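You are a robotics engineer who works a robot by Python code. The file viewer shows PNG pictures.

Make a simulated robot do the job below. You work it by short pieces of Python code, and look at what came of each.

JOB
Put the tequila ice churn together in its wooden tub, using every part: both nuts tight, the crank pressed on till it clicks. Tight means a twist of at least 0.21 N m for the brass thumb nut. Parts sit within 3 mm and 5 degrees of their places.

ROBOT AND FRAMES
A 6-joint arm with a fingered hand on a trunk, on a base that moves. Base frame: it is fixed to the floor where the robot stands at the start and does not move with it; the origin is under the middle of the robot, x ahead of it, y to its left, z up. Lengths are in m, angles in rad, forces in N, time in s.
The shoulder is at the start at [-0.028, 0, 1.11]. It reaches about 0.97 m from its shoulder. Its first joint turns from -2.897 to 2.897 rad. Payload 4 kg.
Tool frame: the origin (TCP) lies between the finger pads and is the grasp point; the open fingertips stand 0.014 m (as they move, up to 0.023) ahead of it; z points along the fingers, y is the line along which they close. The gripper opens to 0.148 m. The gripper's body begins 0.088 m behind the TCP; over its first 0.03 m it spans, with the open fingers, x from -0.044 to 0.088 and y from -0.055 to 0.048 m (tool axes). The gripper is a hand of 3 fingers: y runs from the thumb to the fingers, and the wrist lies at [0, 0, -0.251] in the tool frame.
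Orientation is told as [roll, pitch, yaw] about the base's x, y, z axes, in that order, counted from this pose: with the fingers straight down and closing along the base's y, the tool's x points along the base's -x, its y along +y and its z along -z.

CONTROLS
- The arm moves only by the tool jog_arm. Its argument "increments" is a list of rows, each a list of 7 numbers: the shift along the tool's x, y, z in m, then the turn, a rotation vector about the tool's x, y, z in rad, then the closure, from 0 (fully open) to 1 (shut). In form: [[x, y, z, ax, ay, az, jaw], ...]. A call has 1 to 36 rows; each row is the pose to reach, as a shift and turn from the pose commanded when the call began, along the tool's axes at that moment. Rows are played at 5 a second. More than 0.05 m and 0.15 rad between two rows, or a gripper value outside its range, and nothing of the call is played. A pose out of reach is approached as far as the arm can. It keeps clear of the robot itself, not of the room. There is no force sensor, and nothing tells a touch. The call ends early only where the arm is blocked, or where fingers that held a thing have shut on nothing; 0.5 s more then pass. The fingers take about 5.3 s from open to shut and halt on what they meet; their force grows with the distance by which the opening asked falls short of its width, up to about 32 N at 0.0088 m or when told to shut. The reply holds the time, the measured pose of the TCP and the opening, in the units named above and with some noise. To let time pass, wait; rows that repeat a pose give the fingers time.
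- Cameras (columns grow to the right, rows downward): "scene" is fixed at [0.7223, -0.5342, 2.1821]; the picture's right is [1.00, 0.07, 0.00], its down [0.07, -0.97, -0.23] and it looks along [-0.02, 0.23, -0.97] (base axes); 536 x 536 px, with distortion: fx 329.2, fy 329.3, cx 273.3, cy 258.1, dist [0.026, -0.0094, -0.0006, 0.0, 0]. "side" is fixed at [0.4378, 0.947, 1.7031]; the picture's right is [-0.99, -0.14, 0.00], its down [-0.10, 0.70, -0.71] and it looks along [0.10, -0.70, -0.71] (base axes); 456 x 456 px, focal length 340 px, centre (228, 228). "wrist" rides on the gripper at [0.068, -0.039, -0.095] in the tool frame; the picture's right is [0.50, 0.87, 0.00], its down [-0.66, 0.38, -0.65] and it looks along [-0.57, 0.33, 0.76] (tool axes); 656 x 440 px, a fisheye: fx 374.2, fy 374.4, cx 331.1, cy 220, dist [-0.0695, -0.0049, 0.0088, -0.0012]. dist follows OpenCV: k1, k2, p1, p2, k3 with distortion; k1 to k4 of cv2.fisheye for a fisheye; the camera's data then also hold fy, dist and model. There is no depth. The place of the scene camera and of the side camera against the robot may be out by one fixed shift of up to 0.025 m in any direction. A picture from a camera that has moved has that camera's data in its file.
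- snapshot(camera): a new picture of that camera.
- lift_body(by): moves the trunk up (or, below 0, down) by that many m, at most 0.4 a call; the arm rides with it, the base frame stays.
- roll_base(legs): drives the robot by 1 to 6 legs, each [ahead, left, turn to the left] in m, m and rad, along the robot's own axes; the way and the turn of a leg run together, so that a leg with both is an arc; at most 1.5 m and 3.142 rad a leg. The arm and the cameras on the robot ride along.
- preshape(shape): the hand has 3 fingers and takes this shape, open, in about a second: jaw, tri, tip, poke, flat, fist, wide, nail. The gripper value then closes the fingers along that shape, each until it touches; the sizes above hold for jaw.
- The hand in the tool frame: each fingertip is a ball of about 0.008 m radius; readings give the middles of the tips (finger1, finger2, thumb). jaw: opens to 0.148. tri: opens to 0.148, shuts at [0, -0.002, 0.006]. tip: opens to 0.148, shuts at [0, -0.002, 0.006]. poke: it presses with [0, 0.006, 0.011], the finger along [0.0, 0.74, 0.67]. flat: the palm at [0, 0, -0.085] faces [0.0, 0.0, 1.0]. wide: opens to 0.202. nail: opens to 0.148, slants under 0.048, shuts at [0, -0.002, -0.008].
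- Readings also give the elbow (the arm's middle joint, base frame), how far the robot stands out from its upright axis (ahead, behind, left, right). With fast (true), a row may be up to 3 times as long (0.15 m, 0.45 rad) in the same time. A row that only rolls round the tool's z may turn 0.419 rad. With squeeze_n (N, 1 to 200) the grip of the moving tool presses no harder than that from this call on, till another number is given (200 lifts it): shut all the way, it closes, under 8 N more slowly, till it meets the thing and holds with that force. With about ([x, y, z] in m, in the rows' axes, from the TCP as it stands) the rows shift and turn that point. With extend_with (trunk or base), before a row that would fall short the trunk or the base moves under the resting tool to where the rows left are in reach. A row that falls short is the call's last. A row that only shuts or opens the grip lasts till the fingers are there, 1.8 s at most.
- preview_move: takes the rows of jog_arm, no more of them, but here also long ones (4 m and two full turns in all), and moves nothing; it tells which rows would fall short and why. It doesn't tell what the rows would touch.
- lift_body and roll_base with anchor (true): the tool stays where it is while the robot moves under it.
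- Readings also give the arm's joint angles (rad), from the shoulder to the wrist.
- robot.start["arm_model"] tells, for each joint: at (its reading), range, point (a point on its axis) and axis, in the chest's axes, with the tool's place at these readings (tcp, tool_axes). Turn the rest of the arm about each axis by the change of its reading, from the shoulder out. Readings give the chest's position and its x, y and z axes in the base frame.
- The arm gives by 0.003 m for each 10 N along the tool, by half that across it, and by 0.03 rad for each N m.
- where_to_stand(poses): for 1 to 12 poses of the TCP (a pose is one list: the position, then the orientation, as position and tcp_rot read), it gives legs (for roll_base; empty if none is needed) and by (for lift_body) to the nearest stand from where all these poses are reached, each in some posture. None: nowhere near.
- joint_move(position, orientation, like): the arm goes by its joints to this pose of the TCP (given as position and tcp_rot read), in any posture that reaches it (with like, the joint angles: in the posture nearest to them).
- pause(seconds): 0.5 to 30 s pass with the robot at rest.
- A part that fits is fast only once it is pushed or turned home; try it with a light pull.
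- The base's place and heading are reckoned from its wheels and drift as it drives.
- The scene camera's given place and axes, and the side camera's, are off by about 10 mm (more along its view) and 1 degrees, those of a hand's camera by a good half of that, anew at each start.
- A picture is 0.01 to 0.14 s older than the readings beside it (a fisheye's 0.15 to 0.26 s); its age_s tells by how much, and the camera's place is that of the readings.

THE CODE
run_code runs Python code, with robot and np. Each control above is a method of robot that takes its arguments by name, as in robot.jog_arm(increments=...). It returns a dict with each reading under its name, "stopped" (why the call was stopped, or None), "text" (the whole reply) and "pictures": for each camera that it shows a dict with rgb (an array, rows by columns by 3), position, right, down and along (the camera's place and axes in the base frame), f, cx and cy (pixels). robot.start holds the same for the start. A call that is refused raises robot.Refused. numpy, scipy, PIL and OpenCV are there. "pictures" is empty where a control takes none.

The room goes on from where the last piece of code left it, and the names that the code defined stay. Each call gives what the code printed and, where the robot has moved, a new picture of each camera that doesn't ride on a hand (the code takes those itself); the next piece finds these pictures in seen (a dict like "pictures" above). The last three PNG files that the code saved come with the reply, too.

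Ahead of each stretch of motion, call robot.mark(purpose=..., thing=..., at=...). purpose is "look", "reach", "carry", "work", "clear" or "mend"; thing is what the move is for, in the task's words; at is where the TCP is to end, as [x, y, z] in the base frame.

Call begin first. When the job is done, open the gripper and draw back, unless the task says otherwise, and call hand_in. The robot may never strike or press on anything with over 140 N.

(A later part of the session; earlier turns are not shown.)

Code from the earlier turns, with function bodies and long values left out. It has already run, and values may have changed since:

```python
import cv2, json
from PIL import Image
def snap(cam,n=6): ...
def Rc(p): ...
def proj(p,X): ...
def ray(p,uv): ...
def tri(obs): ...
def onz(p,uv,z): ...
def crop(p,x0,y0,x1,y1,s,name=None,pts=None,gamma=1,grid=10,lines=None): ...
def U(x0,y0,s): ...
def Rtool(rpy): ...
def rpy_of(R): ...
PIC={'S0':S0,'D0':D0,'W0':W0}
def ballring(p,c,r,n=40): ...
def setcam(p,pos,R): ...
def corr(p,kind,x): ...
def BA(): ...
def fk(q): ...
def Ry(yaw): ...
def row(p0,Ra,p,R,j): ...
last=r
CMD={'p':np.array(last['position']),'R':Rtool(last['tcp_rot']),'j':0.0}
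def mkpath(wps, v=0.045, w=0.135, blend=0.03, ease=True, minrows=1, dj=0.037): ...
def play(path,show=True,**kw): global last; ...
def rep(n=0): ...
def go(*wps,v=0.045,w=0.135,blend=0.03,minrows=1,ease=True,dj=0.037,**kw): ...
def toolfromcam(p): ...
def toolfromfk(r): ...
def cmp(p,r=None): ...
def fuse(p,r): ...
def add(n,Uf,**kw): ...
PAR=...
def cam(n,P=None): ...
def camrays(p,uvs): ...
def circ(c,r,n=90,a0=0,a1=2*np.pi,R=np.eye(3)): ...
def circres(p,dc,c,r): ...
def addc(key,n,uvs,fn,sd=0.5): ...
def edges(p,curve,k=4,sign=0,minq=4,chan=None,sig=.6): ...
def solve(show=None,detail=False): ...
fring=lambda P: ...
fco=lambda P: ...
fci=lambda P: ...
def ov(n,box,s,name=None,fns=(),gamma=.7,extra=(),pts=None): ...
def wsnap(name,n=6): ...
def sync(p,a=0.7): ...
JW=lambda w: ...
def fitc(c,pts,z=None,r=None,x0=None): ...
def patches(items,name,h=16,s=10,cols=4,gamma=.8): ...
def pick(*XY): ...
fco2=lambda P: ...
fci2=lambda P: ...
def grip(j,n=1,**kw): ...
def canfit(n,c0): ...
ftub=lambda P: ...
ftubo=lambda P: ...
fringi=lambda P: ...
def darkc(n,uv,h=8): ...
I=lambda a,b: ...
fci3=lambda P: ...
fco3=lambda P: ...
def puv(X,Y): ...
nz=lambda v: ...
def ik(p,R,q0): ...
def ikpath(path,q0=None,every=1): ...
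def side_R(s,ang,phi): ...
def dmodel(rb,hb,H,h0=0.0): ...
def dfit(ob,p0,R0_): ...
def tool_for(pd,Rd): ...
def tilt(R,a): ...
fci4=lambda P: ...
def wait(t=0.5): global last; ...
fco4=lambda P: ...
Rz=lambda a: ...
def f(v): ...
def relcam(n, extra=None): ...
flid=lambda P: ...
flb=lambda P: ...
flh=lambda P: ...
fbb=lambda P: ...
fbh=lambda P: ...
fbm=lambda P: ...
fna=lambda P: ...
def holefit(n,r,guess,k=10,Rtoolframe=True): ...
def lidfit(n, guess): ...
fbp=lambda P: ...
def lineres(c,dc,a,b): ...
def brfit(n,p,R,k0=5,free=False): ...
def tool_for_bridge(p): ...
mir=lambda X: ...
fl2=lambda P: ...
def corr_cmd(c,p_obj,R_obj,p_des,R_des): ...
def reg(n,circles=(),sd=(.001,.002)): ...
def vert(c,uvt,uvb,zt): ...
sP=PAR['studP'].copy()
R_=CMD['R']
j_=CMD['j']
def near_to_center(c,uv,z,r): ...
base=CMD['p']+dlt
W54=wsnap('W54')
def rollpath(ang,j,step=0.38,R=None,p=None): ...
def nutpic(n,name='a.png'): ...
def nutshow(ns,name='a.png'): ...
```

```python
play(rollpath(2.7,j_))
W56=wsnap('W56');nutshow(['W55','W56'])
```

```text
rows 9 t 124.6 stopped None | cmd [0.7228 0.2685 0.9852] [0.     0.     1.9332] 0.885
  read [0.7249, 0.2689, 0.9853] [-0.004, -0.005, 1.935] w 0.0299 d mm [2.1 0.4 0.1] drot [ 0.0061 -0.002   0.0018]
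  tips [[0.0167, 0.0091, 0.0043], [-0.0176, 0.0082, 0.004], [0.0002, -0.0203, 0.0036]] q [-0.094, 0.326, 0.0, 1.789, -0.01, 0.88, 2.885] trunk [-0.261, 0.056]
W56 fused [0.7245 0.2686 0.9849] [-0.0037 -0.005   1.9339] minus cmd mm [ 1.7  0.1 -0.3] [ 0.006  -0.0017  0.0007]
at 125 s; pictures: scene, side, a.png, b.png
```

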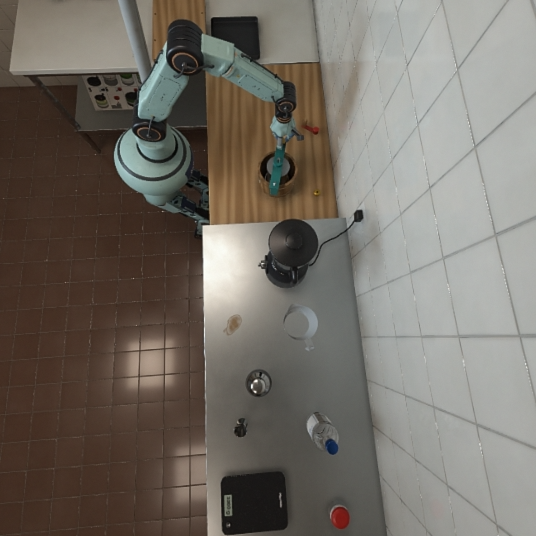

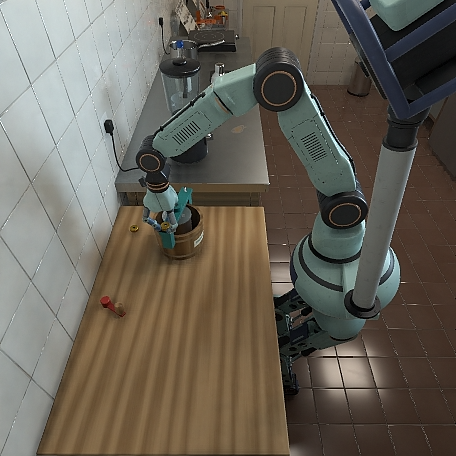

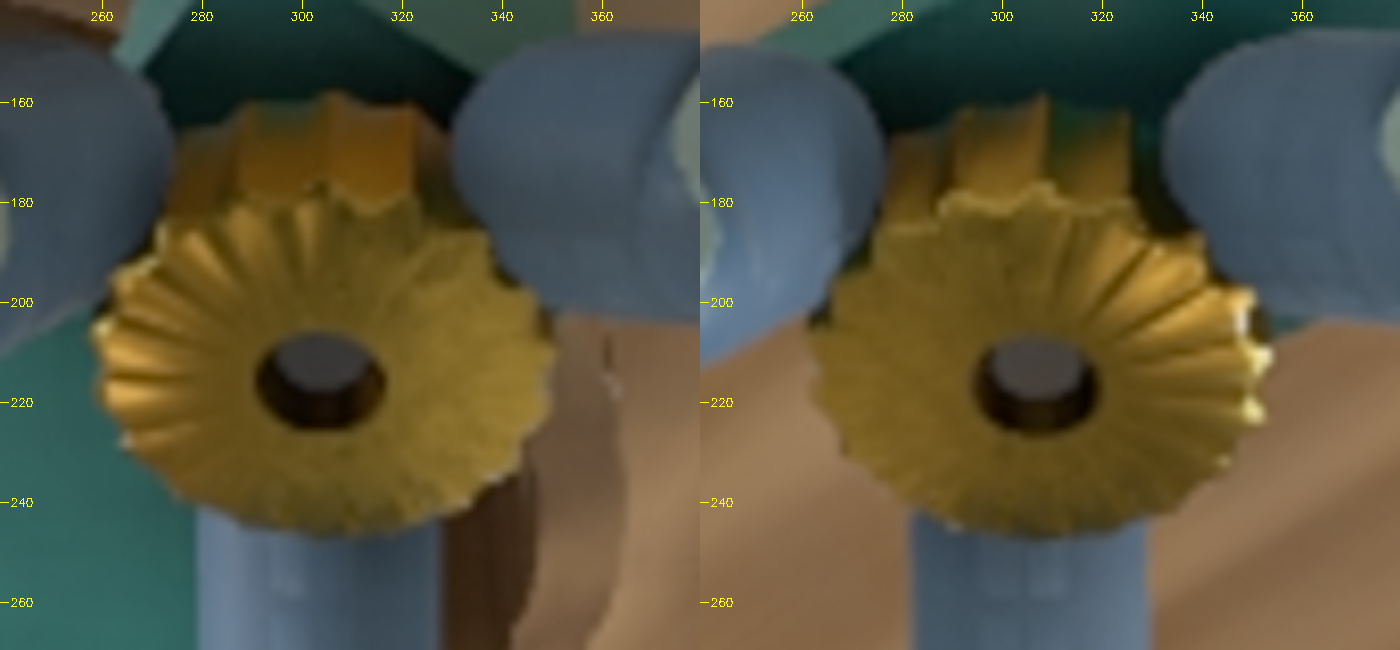

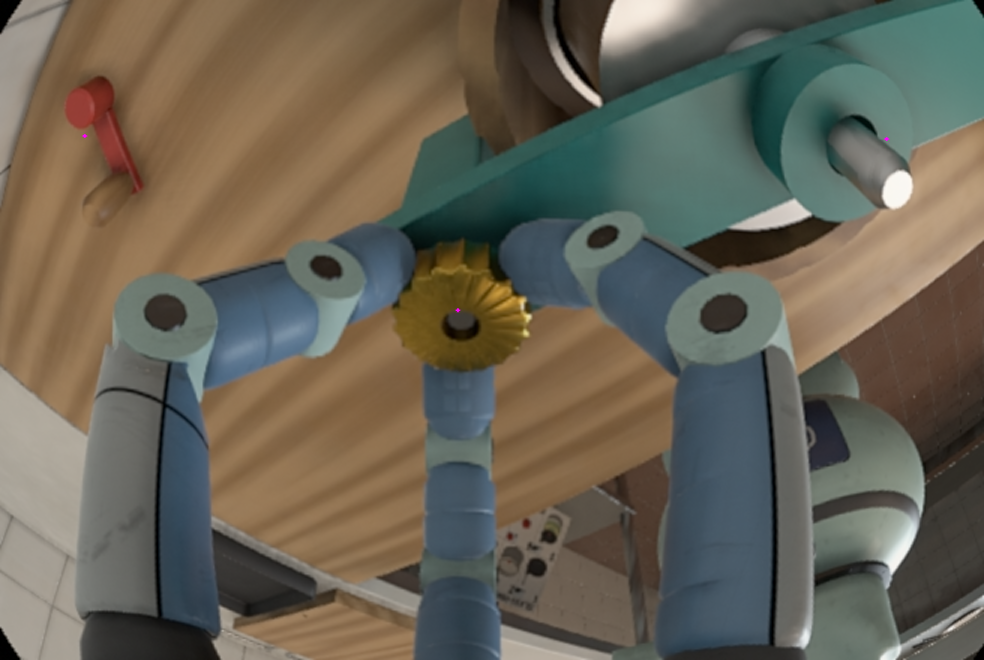

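```python
JO=JW(.042);JC=JW(.017)
def regrip(back,dz=0.0,dxy=(0,0),sq=12):
    p=CMD['p']+[dxy[0],dxy[1],dz];R=CMD['R']
    path=[(CMD['p']+[0,0,dz*.6],R,CMD['j']-.03),(CMD['p']+[0,0,dz*.6],R,JO)] if dz else [(CMD['p'],R,JO)]
    if dz or any(dxy): path+=[(p,R,JO)]
    rp=rollpath(-back,JO,R=R,p=p);path+=rp+[(p,rp[-1][1],JC)]
    return playroll(path,squeeze_n=sq)
def playroll(path,**kw):
    # like play, but keeps a roll of more than half a turn unwrapped
    global last
    rows=[row(CMD['p'],CMD['R'],p,R,float(j)) for p,R,j in path];a=np.unwrap([0]+[r[5] for r in rows])[1:]
    for r,x in zip(rows,a): r[3]=r[4]=0.0;r[5]=float(x)
    last=robot.jog_arm(increments=rows,**kw);CMD['p'],CMD['R'],CMD['j']=np.array(path[-1][0]),path[-1][1],path[-1][2];rep(len(rows));return last
regrip(5.585,dz=.0022)
W57=wsnap('W57')
assert last['stopped'] is None and last['grip_width']>.025
playroll(rollpath(2.8,JC))
W58=wsnap('W58');nutshow(['W57','W58'])
```

```text
rows 20 t 130.8 stopped None | cmd [0.7228 0.2685 0.9874] [0.    0.    1.235] 0.885
  read [0.7246, 0.2695, 0.9865] [0.004, 0.0, 1.237] w 0.0289 d mm [ 1.8  1.  -0.9] drot [0.0013 0.0038 0.002 ]
  tips [[0.018, 0.0095, 0.0051], [-0.017, 0.0091, 0.0055], [-0.0001, -0.0203, 0.0048]] q [-0.098, 0.326, 0.0, 1.785, -0.016, 0.887, -2.695] trunk [-0.261, 0.056]
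W57 fused [0.7247 0.2689 0.9858] [ 0.003  -0.0001  1.2369] minus cmd mm [ 1.8  0.4 -1.6] [0.0011 0.0028 0.0019]
rows 9 t 133.1 stopped None | cmd [0.7228 0.2685 0.9874] [ 0.     0.    -1.565] 0.885
  read [0.7239, 0.2671, 0.9852] [-0.007, -0.002, -1.572] w 0.0275 d mm [ 1.1 -1.4 -2.2] drot [-0.002  0.007 -0.007]
  tips [[0.0168, 0.0095, 0.0058], [-0.017, 0.0091, 0.0055], [-0.0001, -0.0203, 0.0048]] q [-0.096, 0.328, 0.0, 1.785, -0.017, 0.89, 0.112] trunk [-0.261, 0.056]
W58 fused [0.7232 0.2671 0.9848] [-0.0073  0.0002 -1.5715] minus cmd mm [ 0.4 -1.4 -2.6] [ 0.0002  0.0073 -0.0065]
at 133 s; pictures: scene, side, a.png, b.png
```

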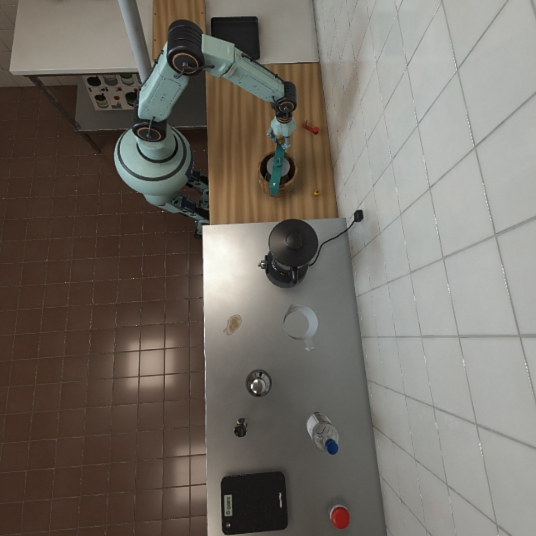

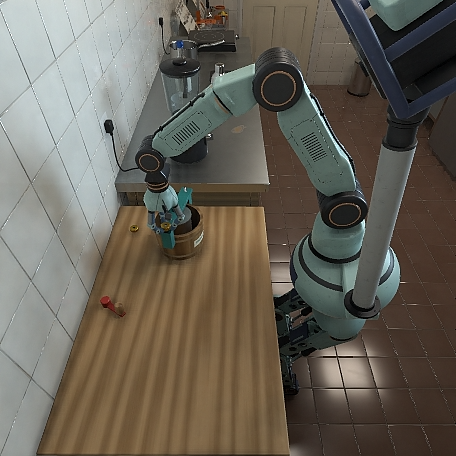

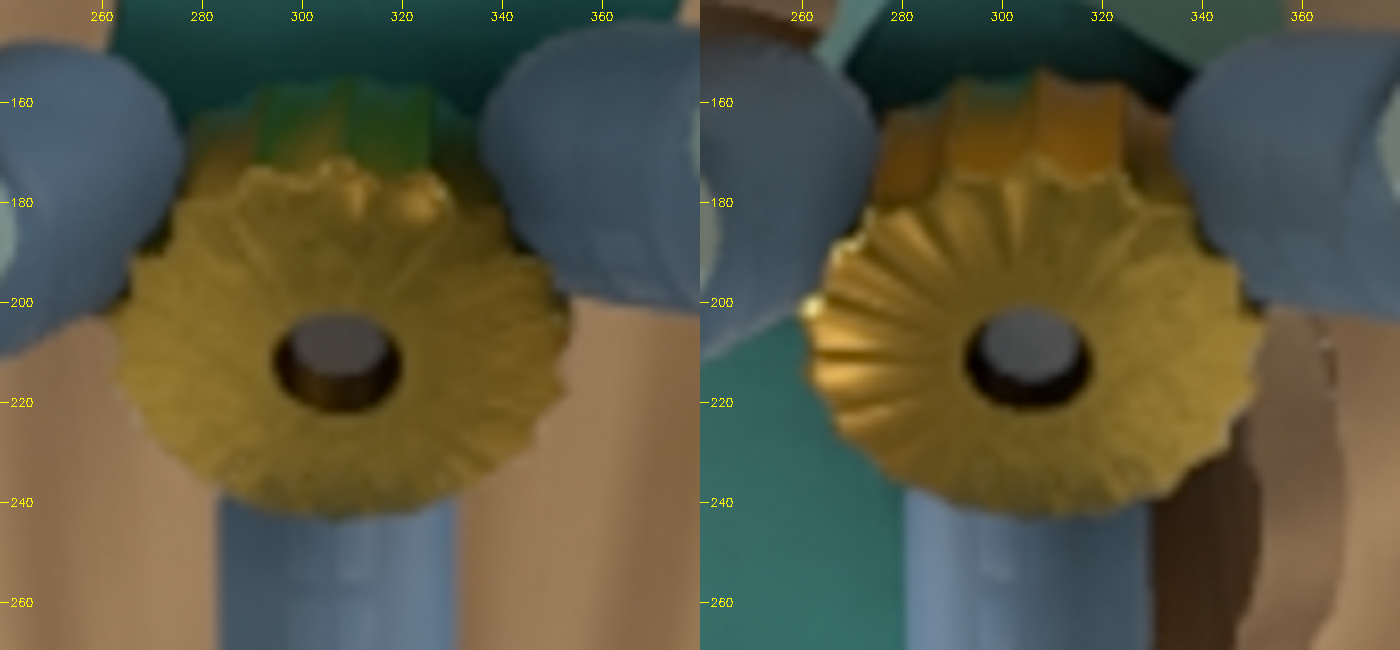

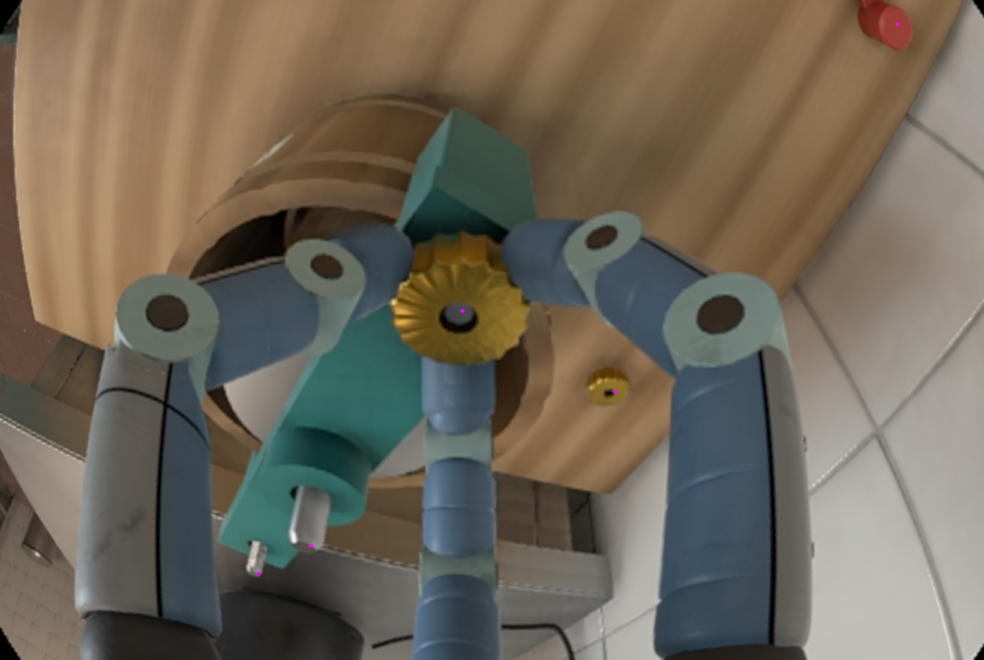

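```python
def turn(ang,dz=0.0,step=.38,**kw):
    p=CMD['p']+[0,0,dz];path=[]
    R=CMD['R']
    if dz: R=R@Rz(.12);path=[(p,R,CMD['j'])];ang-=.12
    path+=rollpath(ang,CMD['j'],step,R=R,p=p);return playroll(path,**kw)
turn(2.75,dz=-.001)
W59=wsnap('W59');nutshow(['W58','W59'])
```

```text
rows 9 t 135.3 stopped None | cmd [0.7228 0.2685 0.9864] [0.     0.     1.9682] 0.885
  read [0.723, 0.2691, 0.9851] [0.003, -0.008, 1.966] w 0.0281 d mm [ 0.2  0.6 -1.3] drot [ 0.0062  0.0059 -0.0022]
  tips [[0.0175, 0.0108, 0.0046], [-0.0148, 0.0088, 0.005], [0.0007, -0.0192, 0.0048]] q [-0.094, 0.328, 0.0, 1.789, -0.01, 0.885, 2.852] trunk [-0.261, 0.056]
W59 fused [0.7227 0.2688 0.9841] [ 0.0032 -0.007   1.9654] minus cmd mm [-0.1  0.4 -2.3] [ 0.0052  0.0056 -0.0028]
at 135 s; pictures: scene, side, a.png, b.png
```

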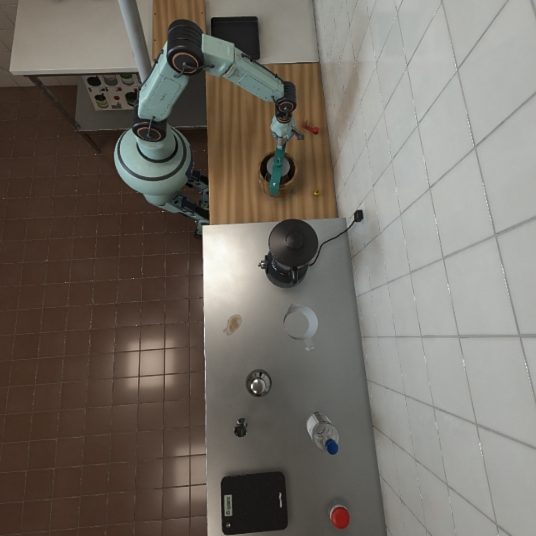

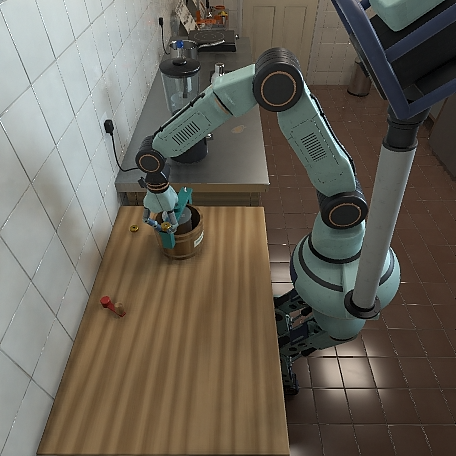

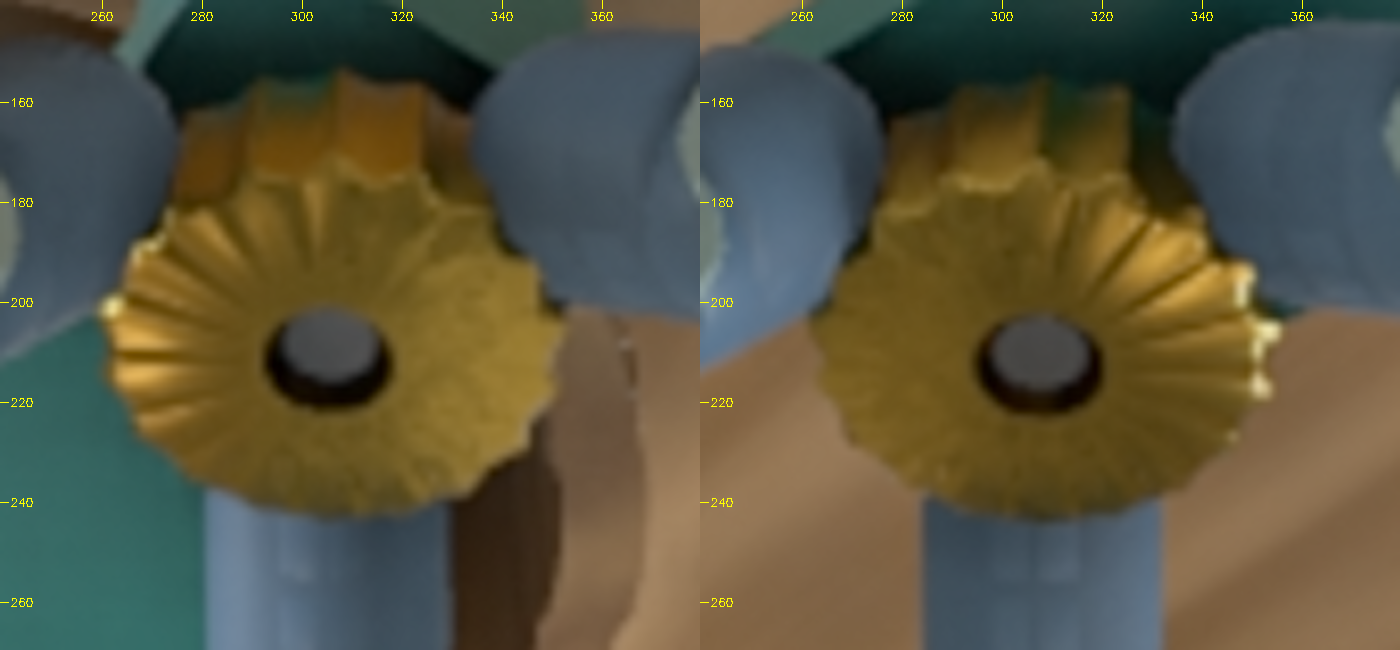

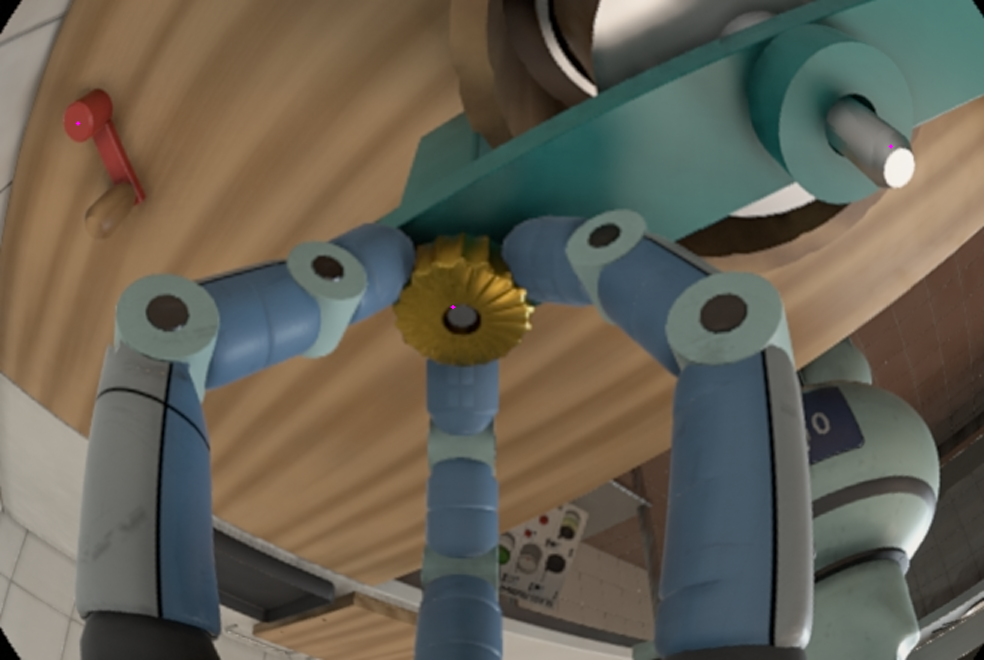

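```python
print(CMD)
print(last['text'] if 'text' in last else last)
wsnap('W60')
nutshow(['W60'])
```

```text
{'p': array([0.7228, 0.2685, 0.9864]), 'R': array([[ 0.387 , -0.9221,  0.    ],
       [-0.9221, -0.387 ,  0.    ],
       [ 0.    ,  0.    , -1.    ]]), 'j': 0.8851351351351351}
clock: 135.3
position: [0.723, 0.2691, 0.9851]
tcp_rot: [0.003, -0.008, 1.966]
grip_width: 0.0281
shape: jaw
fingertips: [[0.0175, 0.0108, 0.0046], [-0.0148, 0.0088, 0.005], [0.0007, -0.0192, 0.0048]]
joint angles: [-0.094, 0.328, 0.0, 1.789, -0.01, 0.885, 2.852]
elbow: [0.4354, 0.2333, 1.427]
joints allow a turn about the tool's z of: [0.175, -5.76]
trunk travel left (down, up): [-0.261, 0.056]
robot x, y, heading: [0.2552, 0.2185, 0.007]
stands out: [0.553, 0.287, 0.33, 0.26]
chest position: [0.2019, 0.221, 1.1146]
chest axes: [[0.9893, 0.0053, -0.1455], [-0.0054, 1.0, -0.0003], [0.1455, 0.0011, 0.9894]]
W60 fused [0.7227 0.2688 0.9841] [ 0.0032 -0.007   1.9654] minus cmd mm [-0.1  0.4 -2.3] [ 0.0052  0.0056 -0.0028]
at 135 s; pictures: a.png, b.png
```

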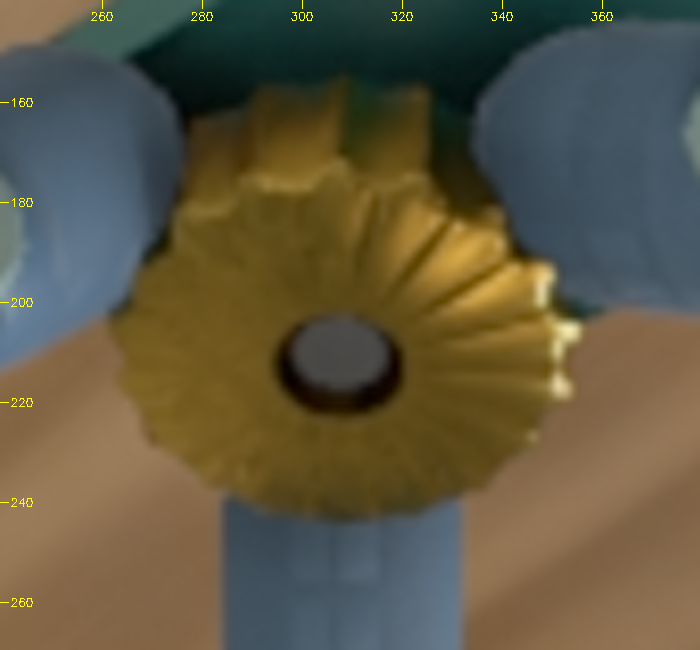

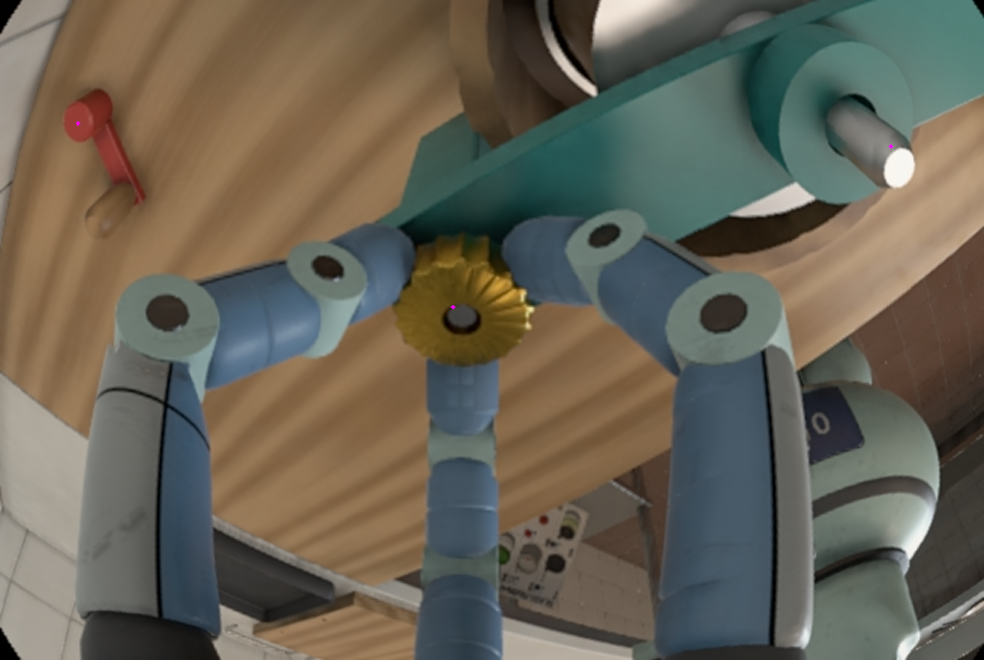

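```python
robot.mark(purpose='work',thing='brass thumb nut',at=[0.724,0.2683,0.9856])
regrip(5.585,dz=0.0008,sq=12)
wsnap('W61')
turn(2.2)
wsnap('W62')
nutshow(['W61','W62'])
```

```text
rows 20 t 141.0 stopped None | cmd [0.7228 0.2685 0.9872] [0.   0.   1.27] 0.885
  read [0.7241, 0.2685, 0.9867] [0.003, -0.001, 1.269] w 0.0263 d mm [ 1.3  0.  -0.5] drot [ 0.0018  0.0026 -0.001 ]
  tips [[0.0175, 0.0108, 0.0046], [-0.0173, 0.0082, 0.0047], [0.0007, -0.0192, 0.0048]] q [-0.096, 0.326, 0.0, 1.787, -0.014, 0.885, -2.731] trunk [-0.261, 0.056]
W61 fused [0.7242 0.2685 0.9862] [ 0.0024 -0.0017  1.2696] minus cmd mm [ 1.3  0.1 -1. ] [ 0.0024  0.0018 -0.0004]
rows 7 t 142.9 stopped None | cmd [0.7228 0.2685 0.9872] [ 0.    0.   -0.93] 0.885
  read [0.7251, 0.2677, 0.9865] [0.001, 0.002, -0.935] w 0.0265 d mm [ 2.3 -0.8 -0.7] drot [ 0.0022  0.0004 -0.005 ]
  tips [[0.0177, 0.0091, 0.0051], [-0.0173, 0.0082, 0.0047], [0.0002, -0.0198, 0.0053]] q [-0.096, 0.328, 0.0, 1.785, -0.016, 0.885, -0.527] trunk [-0.261, 0.056]
W62 fused [0.7249 0.2674 0.9858] [-0.0004  0.0024 -0.9341] minus cmd mm [ 2.  -1.  -1.4] [ 0.0017  0.0017 -0.0041]
at 143 s; pictures: scene, side, a.png, b.png
```

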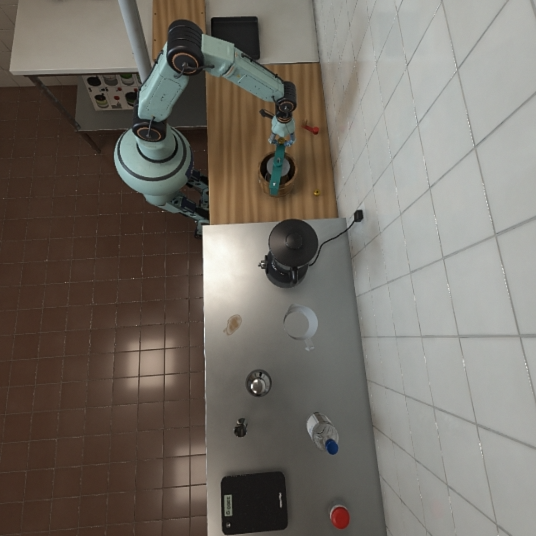

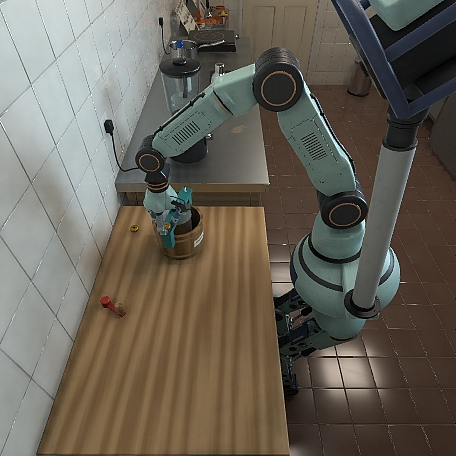

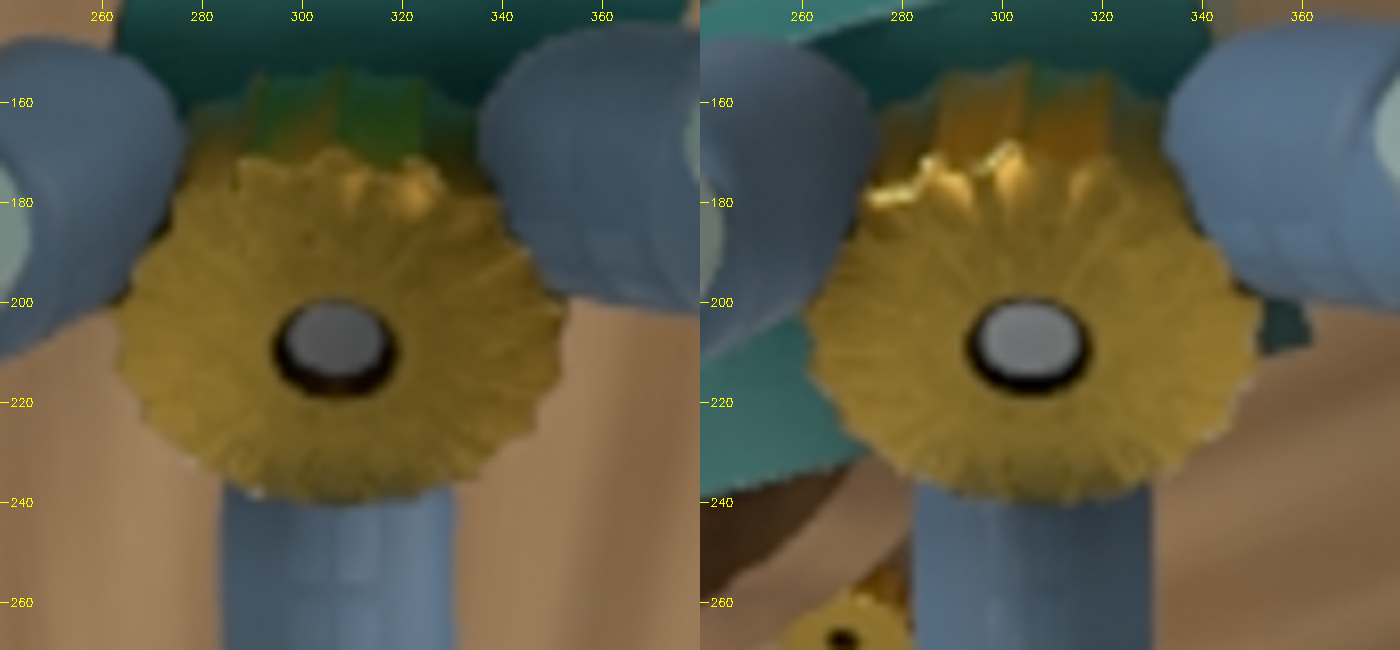

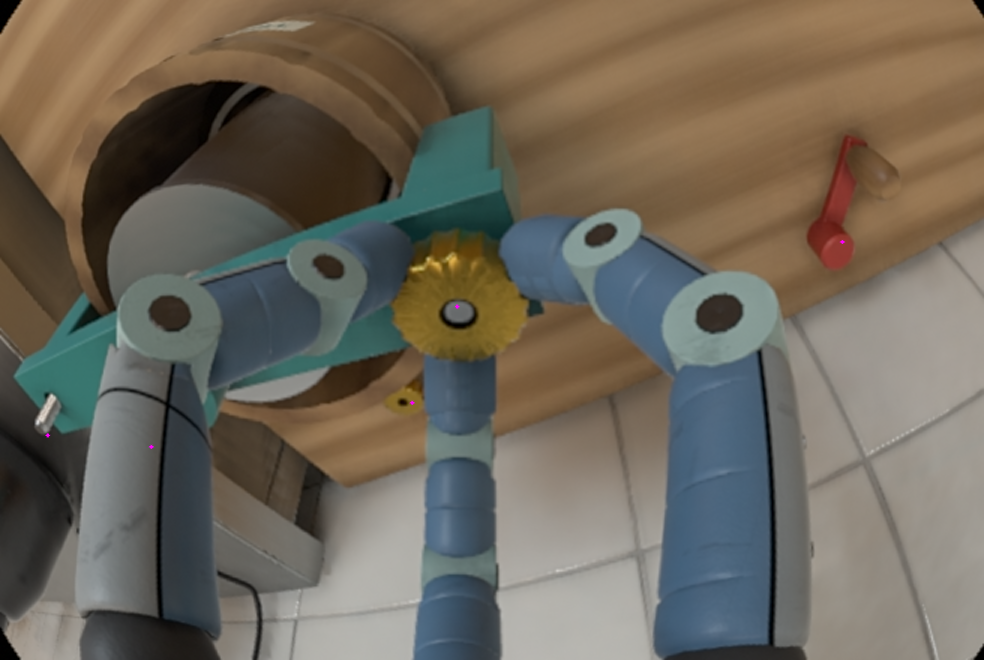

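```python
turn(2.0)
wsnap('W63')
nutshow(['W62','W63'])
```

```text
rows 7 t 144.6 stopped None | cmd [0.7228 0.2685 0.9872] [ 0.    0.   -2.93] 0.885
  read [0.722, 0.2668, 0.9853] [-0.003, -0.005, -2.93] w 0.0265 d mm [-0.8 -1.7 -1.9] drot [ 0.0019  0.0055 -0.    ]
  tips [[0.0174, 0.0106, 0.0055], [-0.0172, 0.0102, 0.0056], [-0.0003, -0.0189, 0.0055]] q [-0.096, 0.326, 0.0, 1.789, -0.016, 0.887, 1.47] trunk [-0.261, 0.056]
W63 fused [0.722  0.2676 0.9852] [-0.0031 -0.0049 -2.9306] minus cmd mm [-0.9 -0.8 -2. ] [ 0.002   0.0055 -0.0006]
at 145 s; pictures: scene, side, a.png, b.png
```

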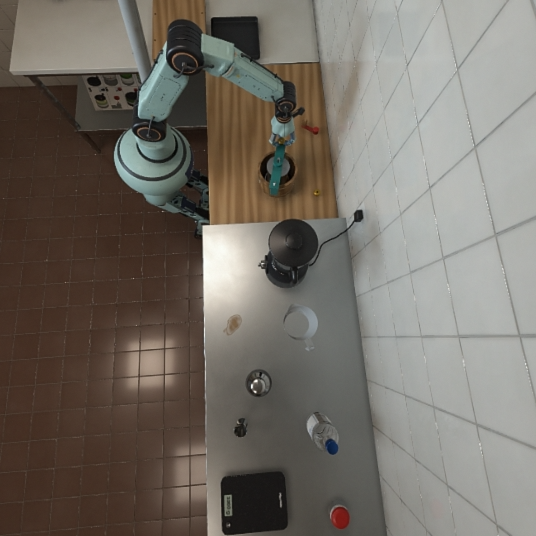

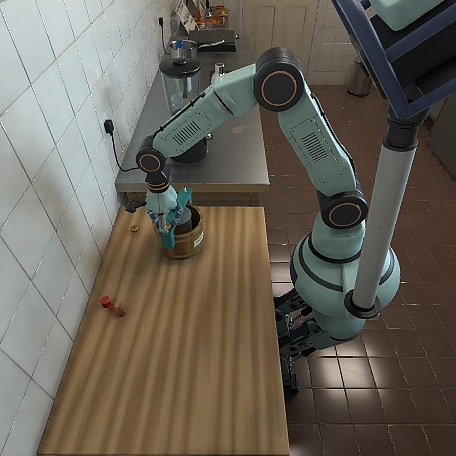

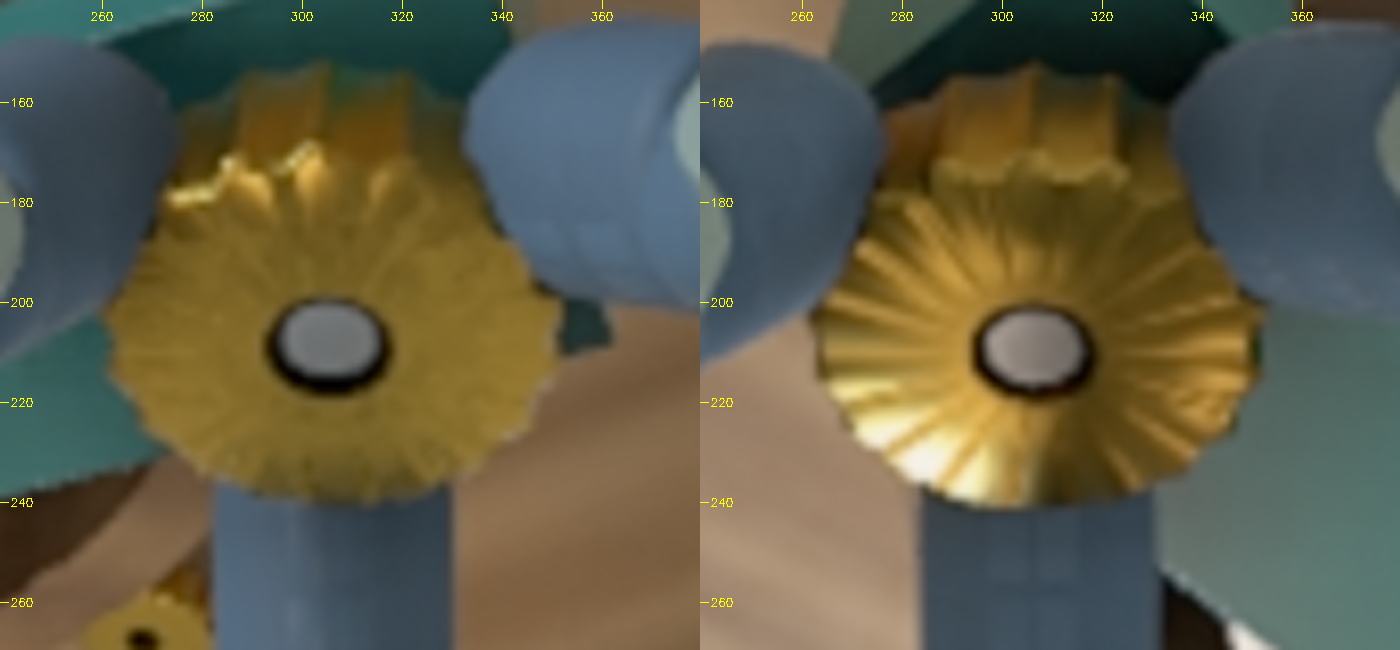

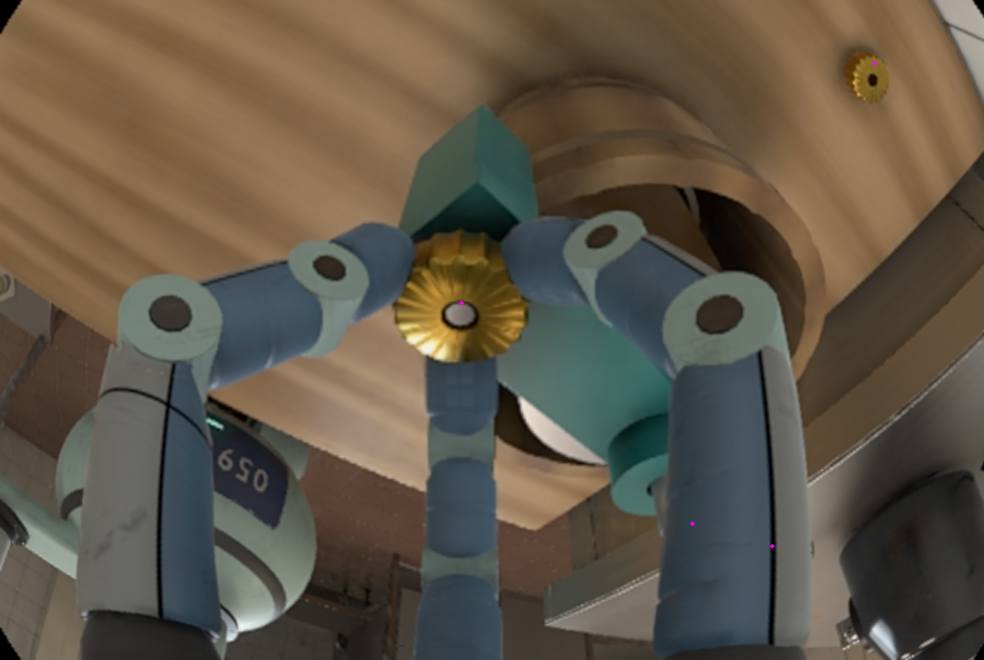

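```python
turn(1.38)
wsnap('W64')
nutshow(['W63','W64'])
```

```text
rows 5 t 146.2 stopped None | cmd [0.7228 0.2685 0.9872] [0.     0.     1.9732] 0.885
  read [0.7232, 0.2681, 0.9856] [-0.003, -0.001, 1.967] w 0.0265 d mm [ 0.4 -0.4 -1.6] drot [ 0.0021 -0.0024 -0.0062]
  tips [[0.0174, 0.0106, 0.0055], [-0.0171, 0.0093, 0.0051], [-0.0003, -0.0189, 0.0055]] q [-0.098, 0.326, 0.0, 1.791, -0.016, 0.88, 2.854] trunk [-0.261, 0.056]
W64 fused [0.7232 0.269  0.9851] [-0.0015 -0.0015  1.9694] minus cmd mm [ 0.4  0.5 -2.1] [ 0.002  -0.0008 -0.0037]
at 146 s; pictures: scene, side, a.png, b.png
```

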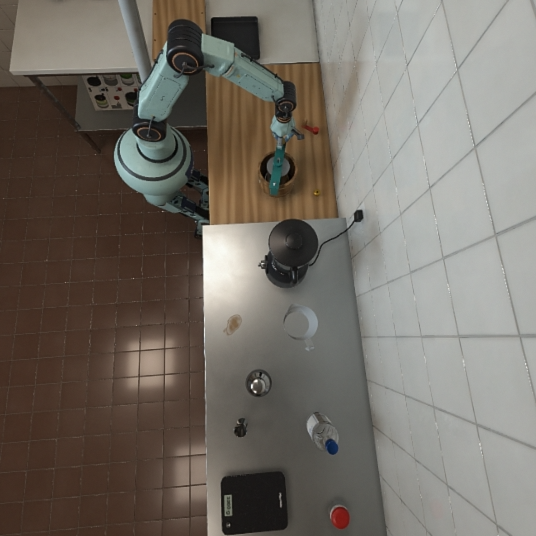

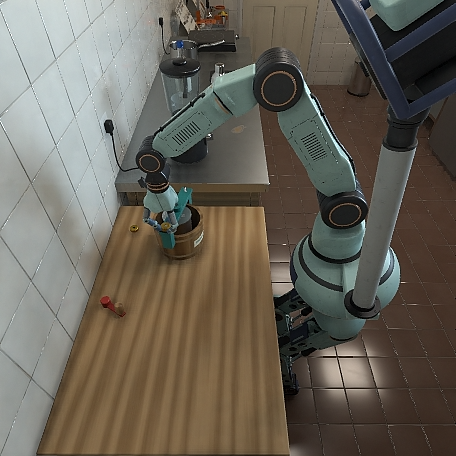

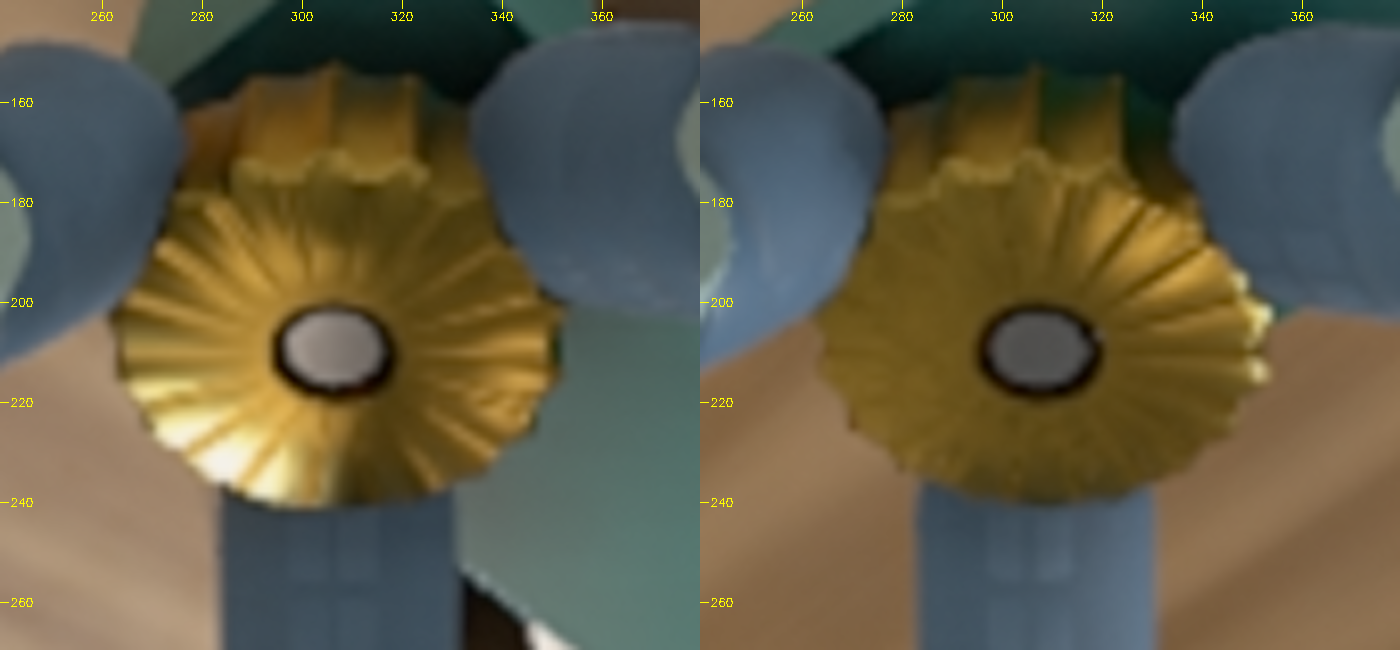

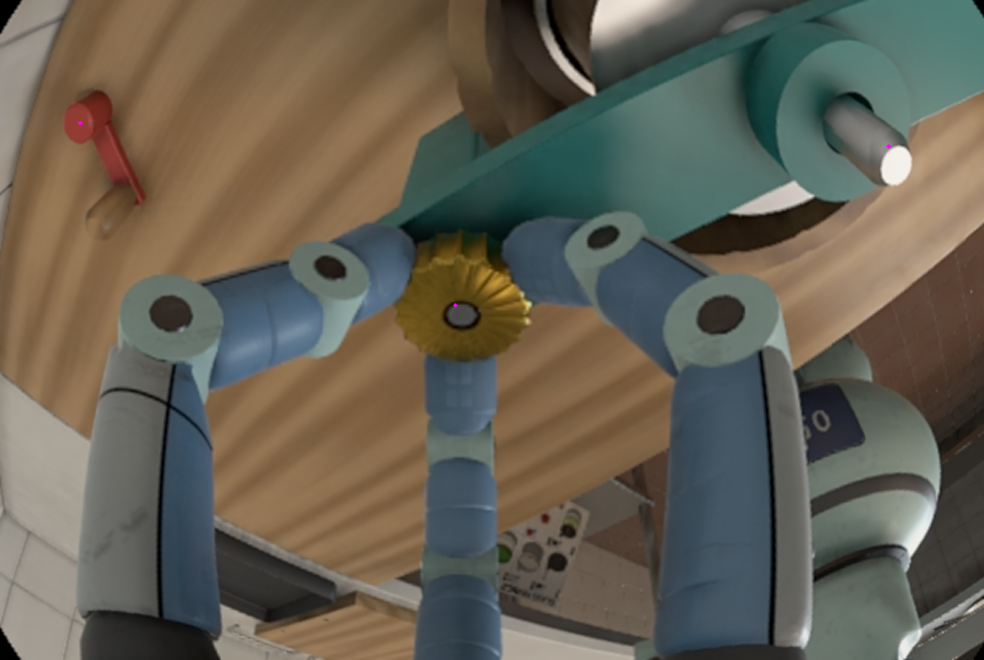

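```python
regrip(5.585,dz=0,sq=14)
wsnap('W65')
turn(2.2)
wsnap('W66')
nutshow(['W65','W66'])
```

```text
rows 18 t 151.7 stopped None | cmd [0.7228 0.2685 0.9872] [0.    0.    1.275] 0.885
  read [0.7226, 0.2685, 0.9863] [0.002, 0.0, 1.278] w 0.0284 d mm [-0.2  0.  -0.9] drot [0.0006 0.0019 0.003 ]
  tips [[0.0174, 0.0106, 0.0055], [-0.017, 0.0104, 0.0041], [-0.0003, -0.0189, 0.0055]] q [-0.096, 0.326, 0.0, 1.787, -0.017, 0.887, -2.737] trunk [-0.261, 0.056]
W65 fused [0.7232 0.2688 0.986 ] [0.0025 0.0006 1.2781] minus cmd mm [ 0.4  0.3 -1.2] [0.0001 0.0026 0.0031]
rows 7 t 153.5 stopped None | cmd [0.7228 0.2685 0.9872] [ 0.     0.    -0.925] 0.885
  read [0.723, 0.2681, 0.986] [0.0, -0.002, -0.925] w 0.0278 d mm [ 0.2 -0.4 -1.2] drot [-0.0016 -0.0012 -0.    ]
  tips [[0.0173, 0.0096, 0.006], [-0.0165, 0.0091, 0.0053], [-0.0006, -0.0203, 0.0049]] q [-0.098, 0.326, 0.0, 1.787, -0.021, 0.885, -0.531] trunk [-0.261, 0.056]
W66 fused [0.724  0.2682 0.9858] [-0.0021 -0.0013 -0.9239] minus cmd mm [ 1.1 -0.3 -1.4] [-0.0023  0.0009  0.0011]
at 153 s; pictures: scene, side, a.png, b.png
```

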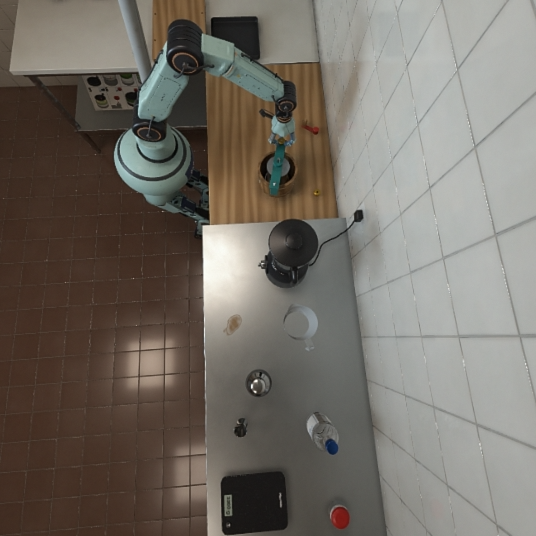

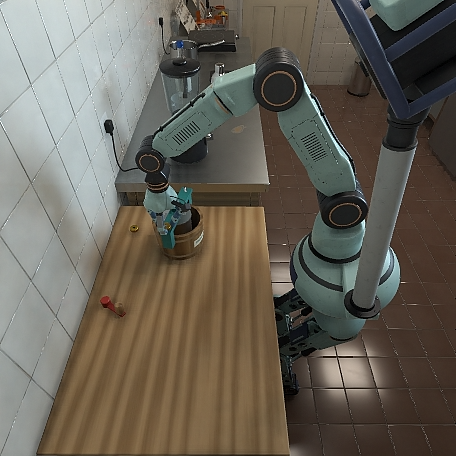

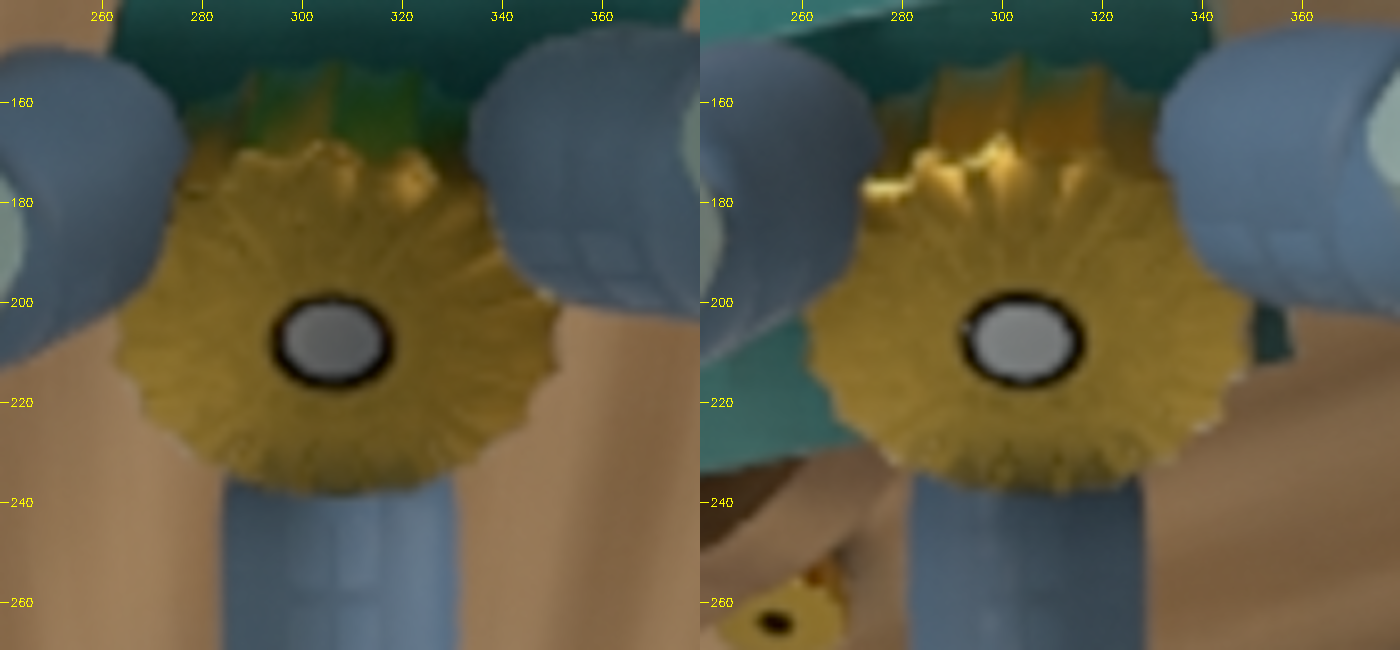

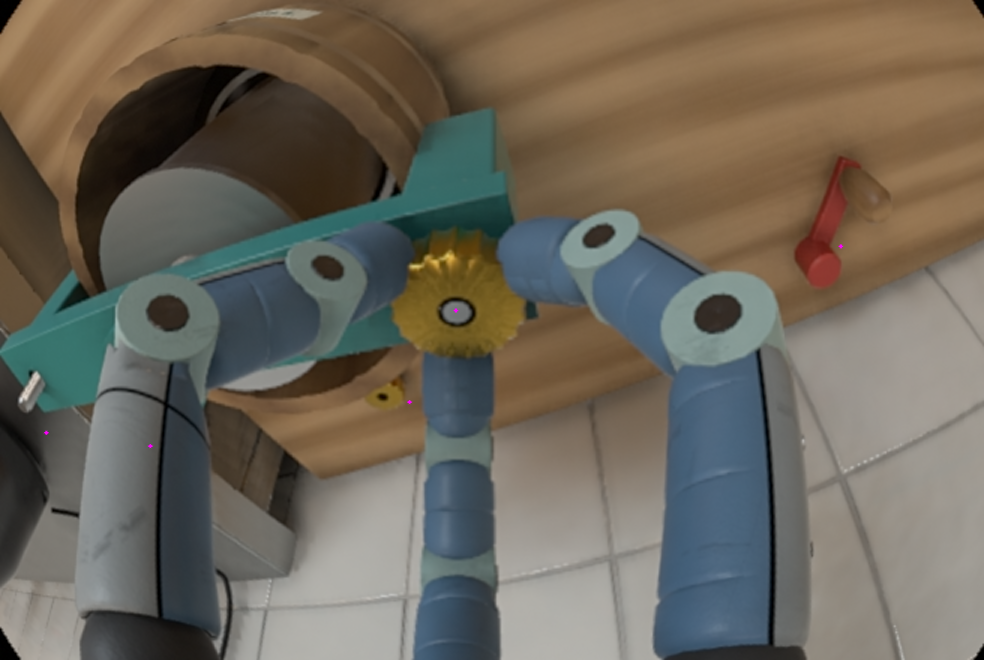

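```python
wsnap('W67')
nutshow(['W65','W67'])
```

```text
W67 fused [0.724  0.2682 0.9858] [-0.0021 -0.0013 -0.9239] minus cmd mm [ 1.1 -0.3 -1.4] [-0.0023  0.0009  0.0011]
at 153 s; pictures: a.png, b.png
```

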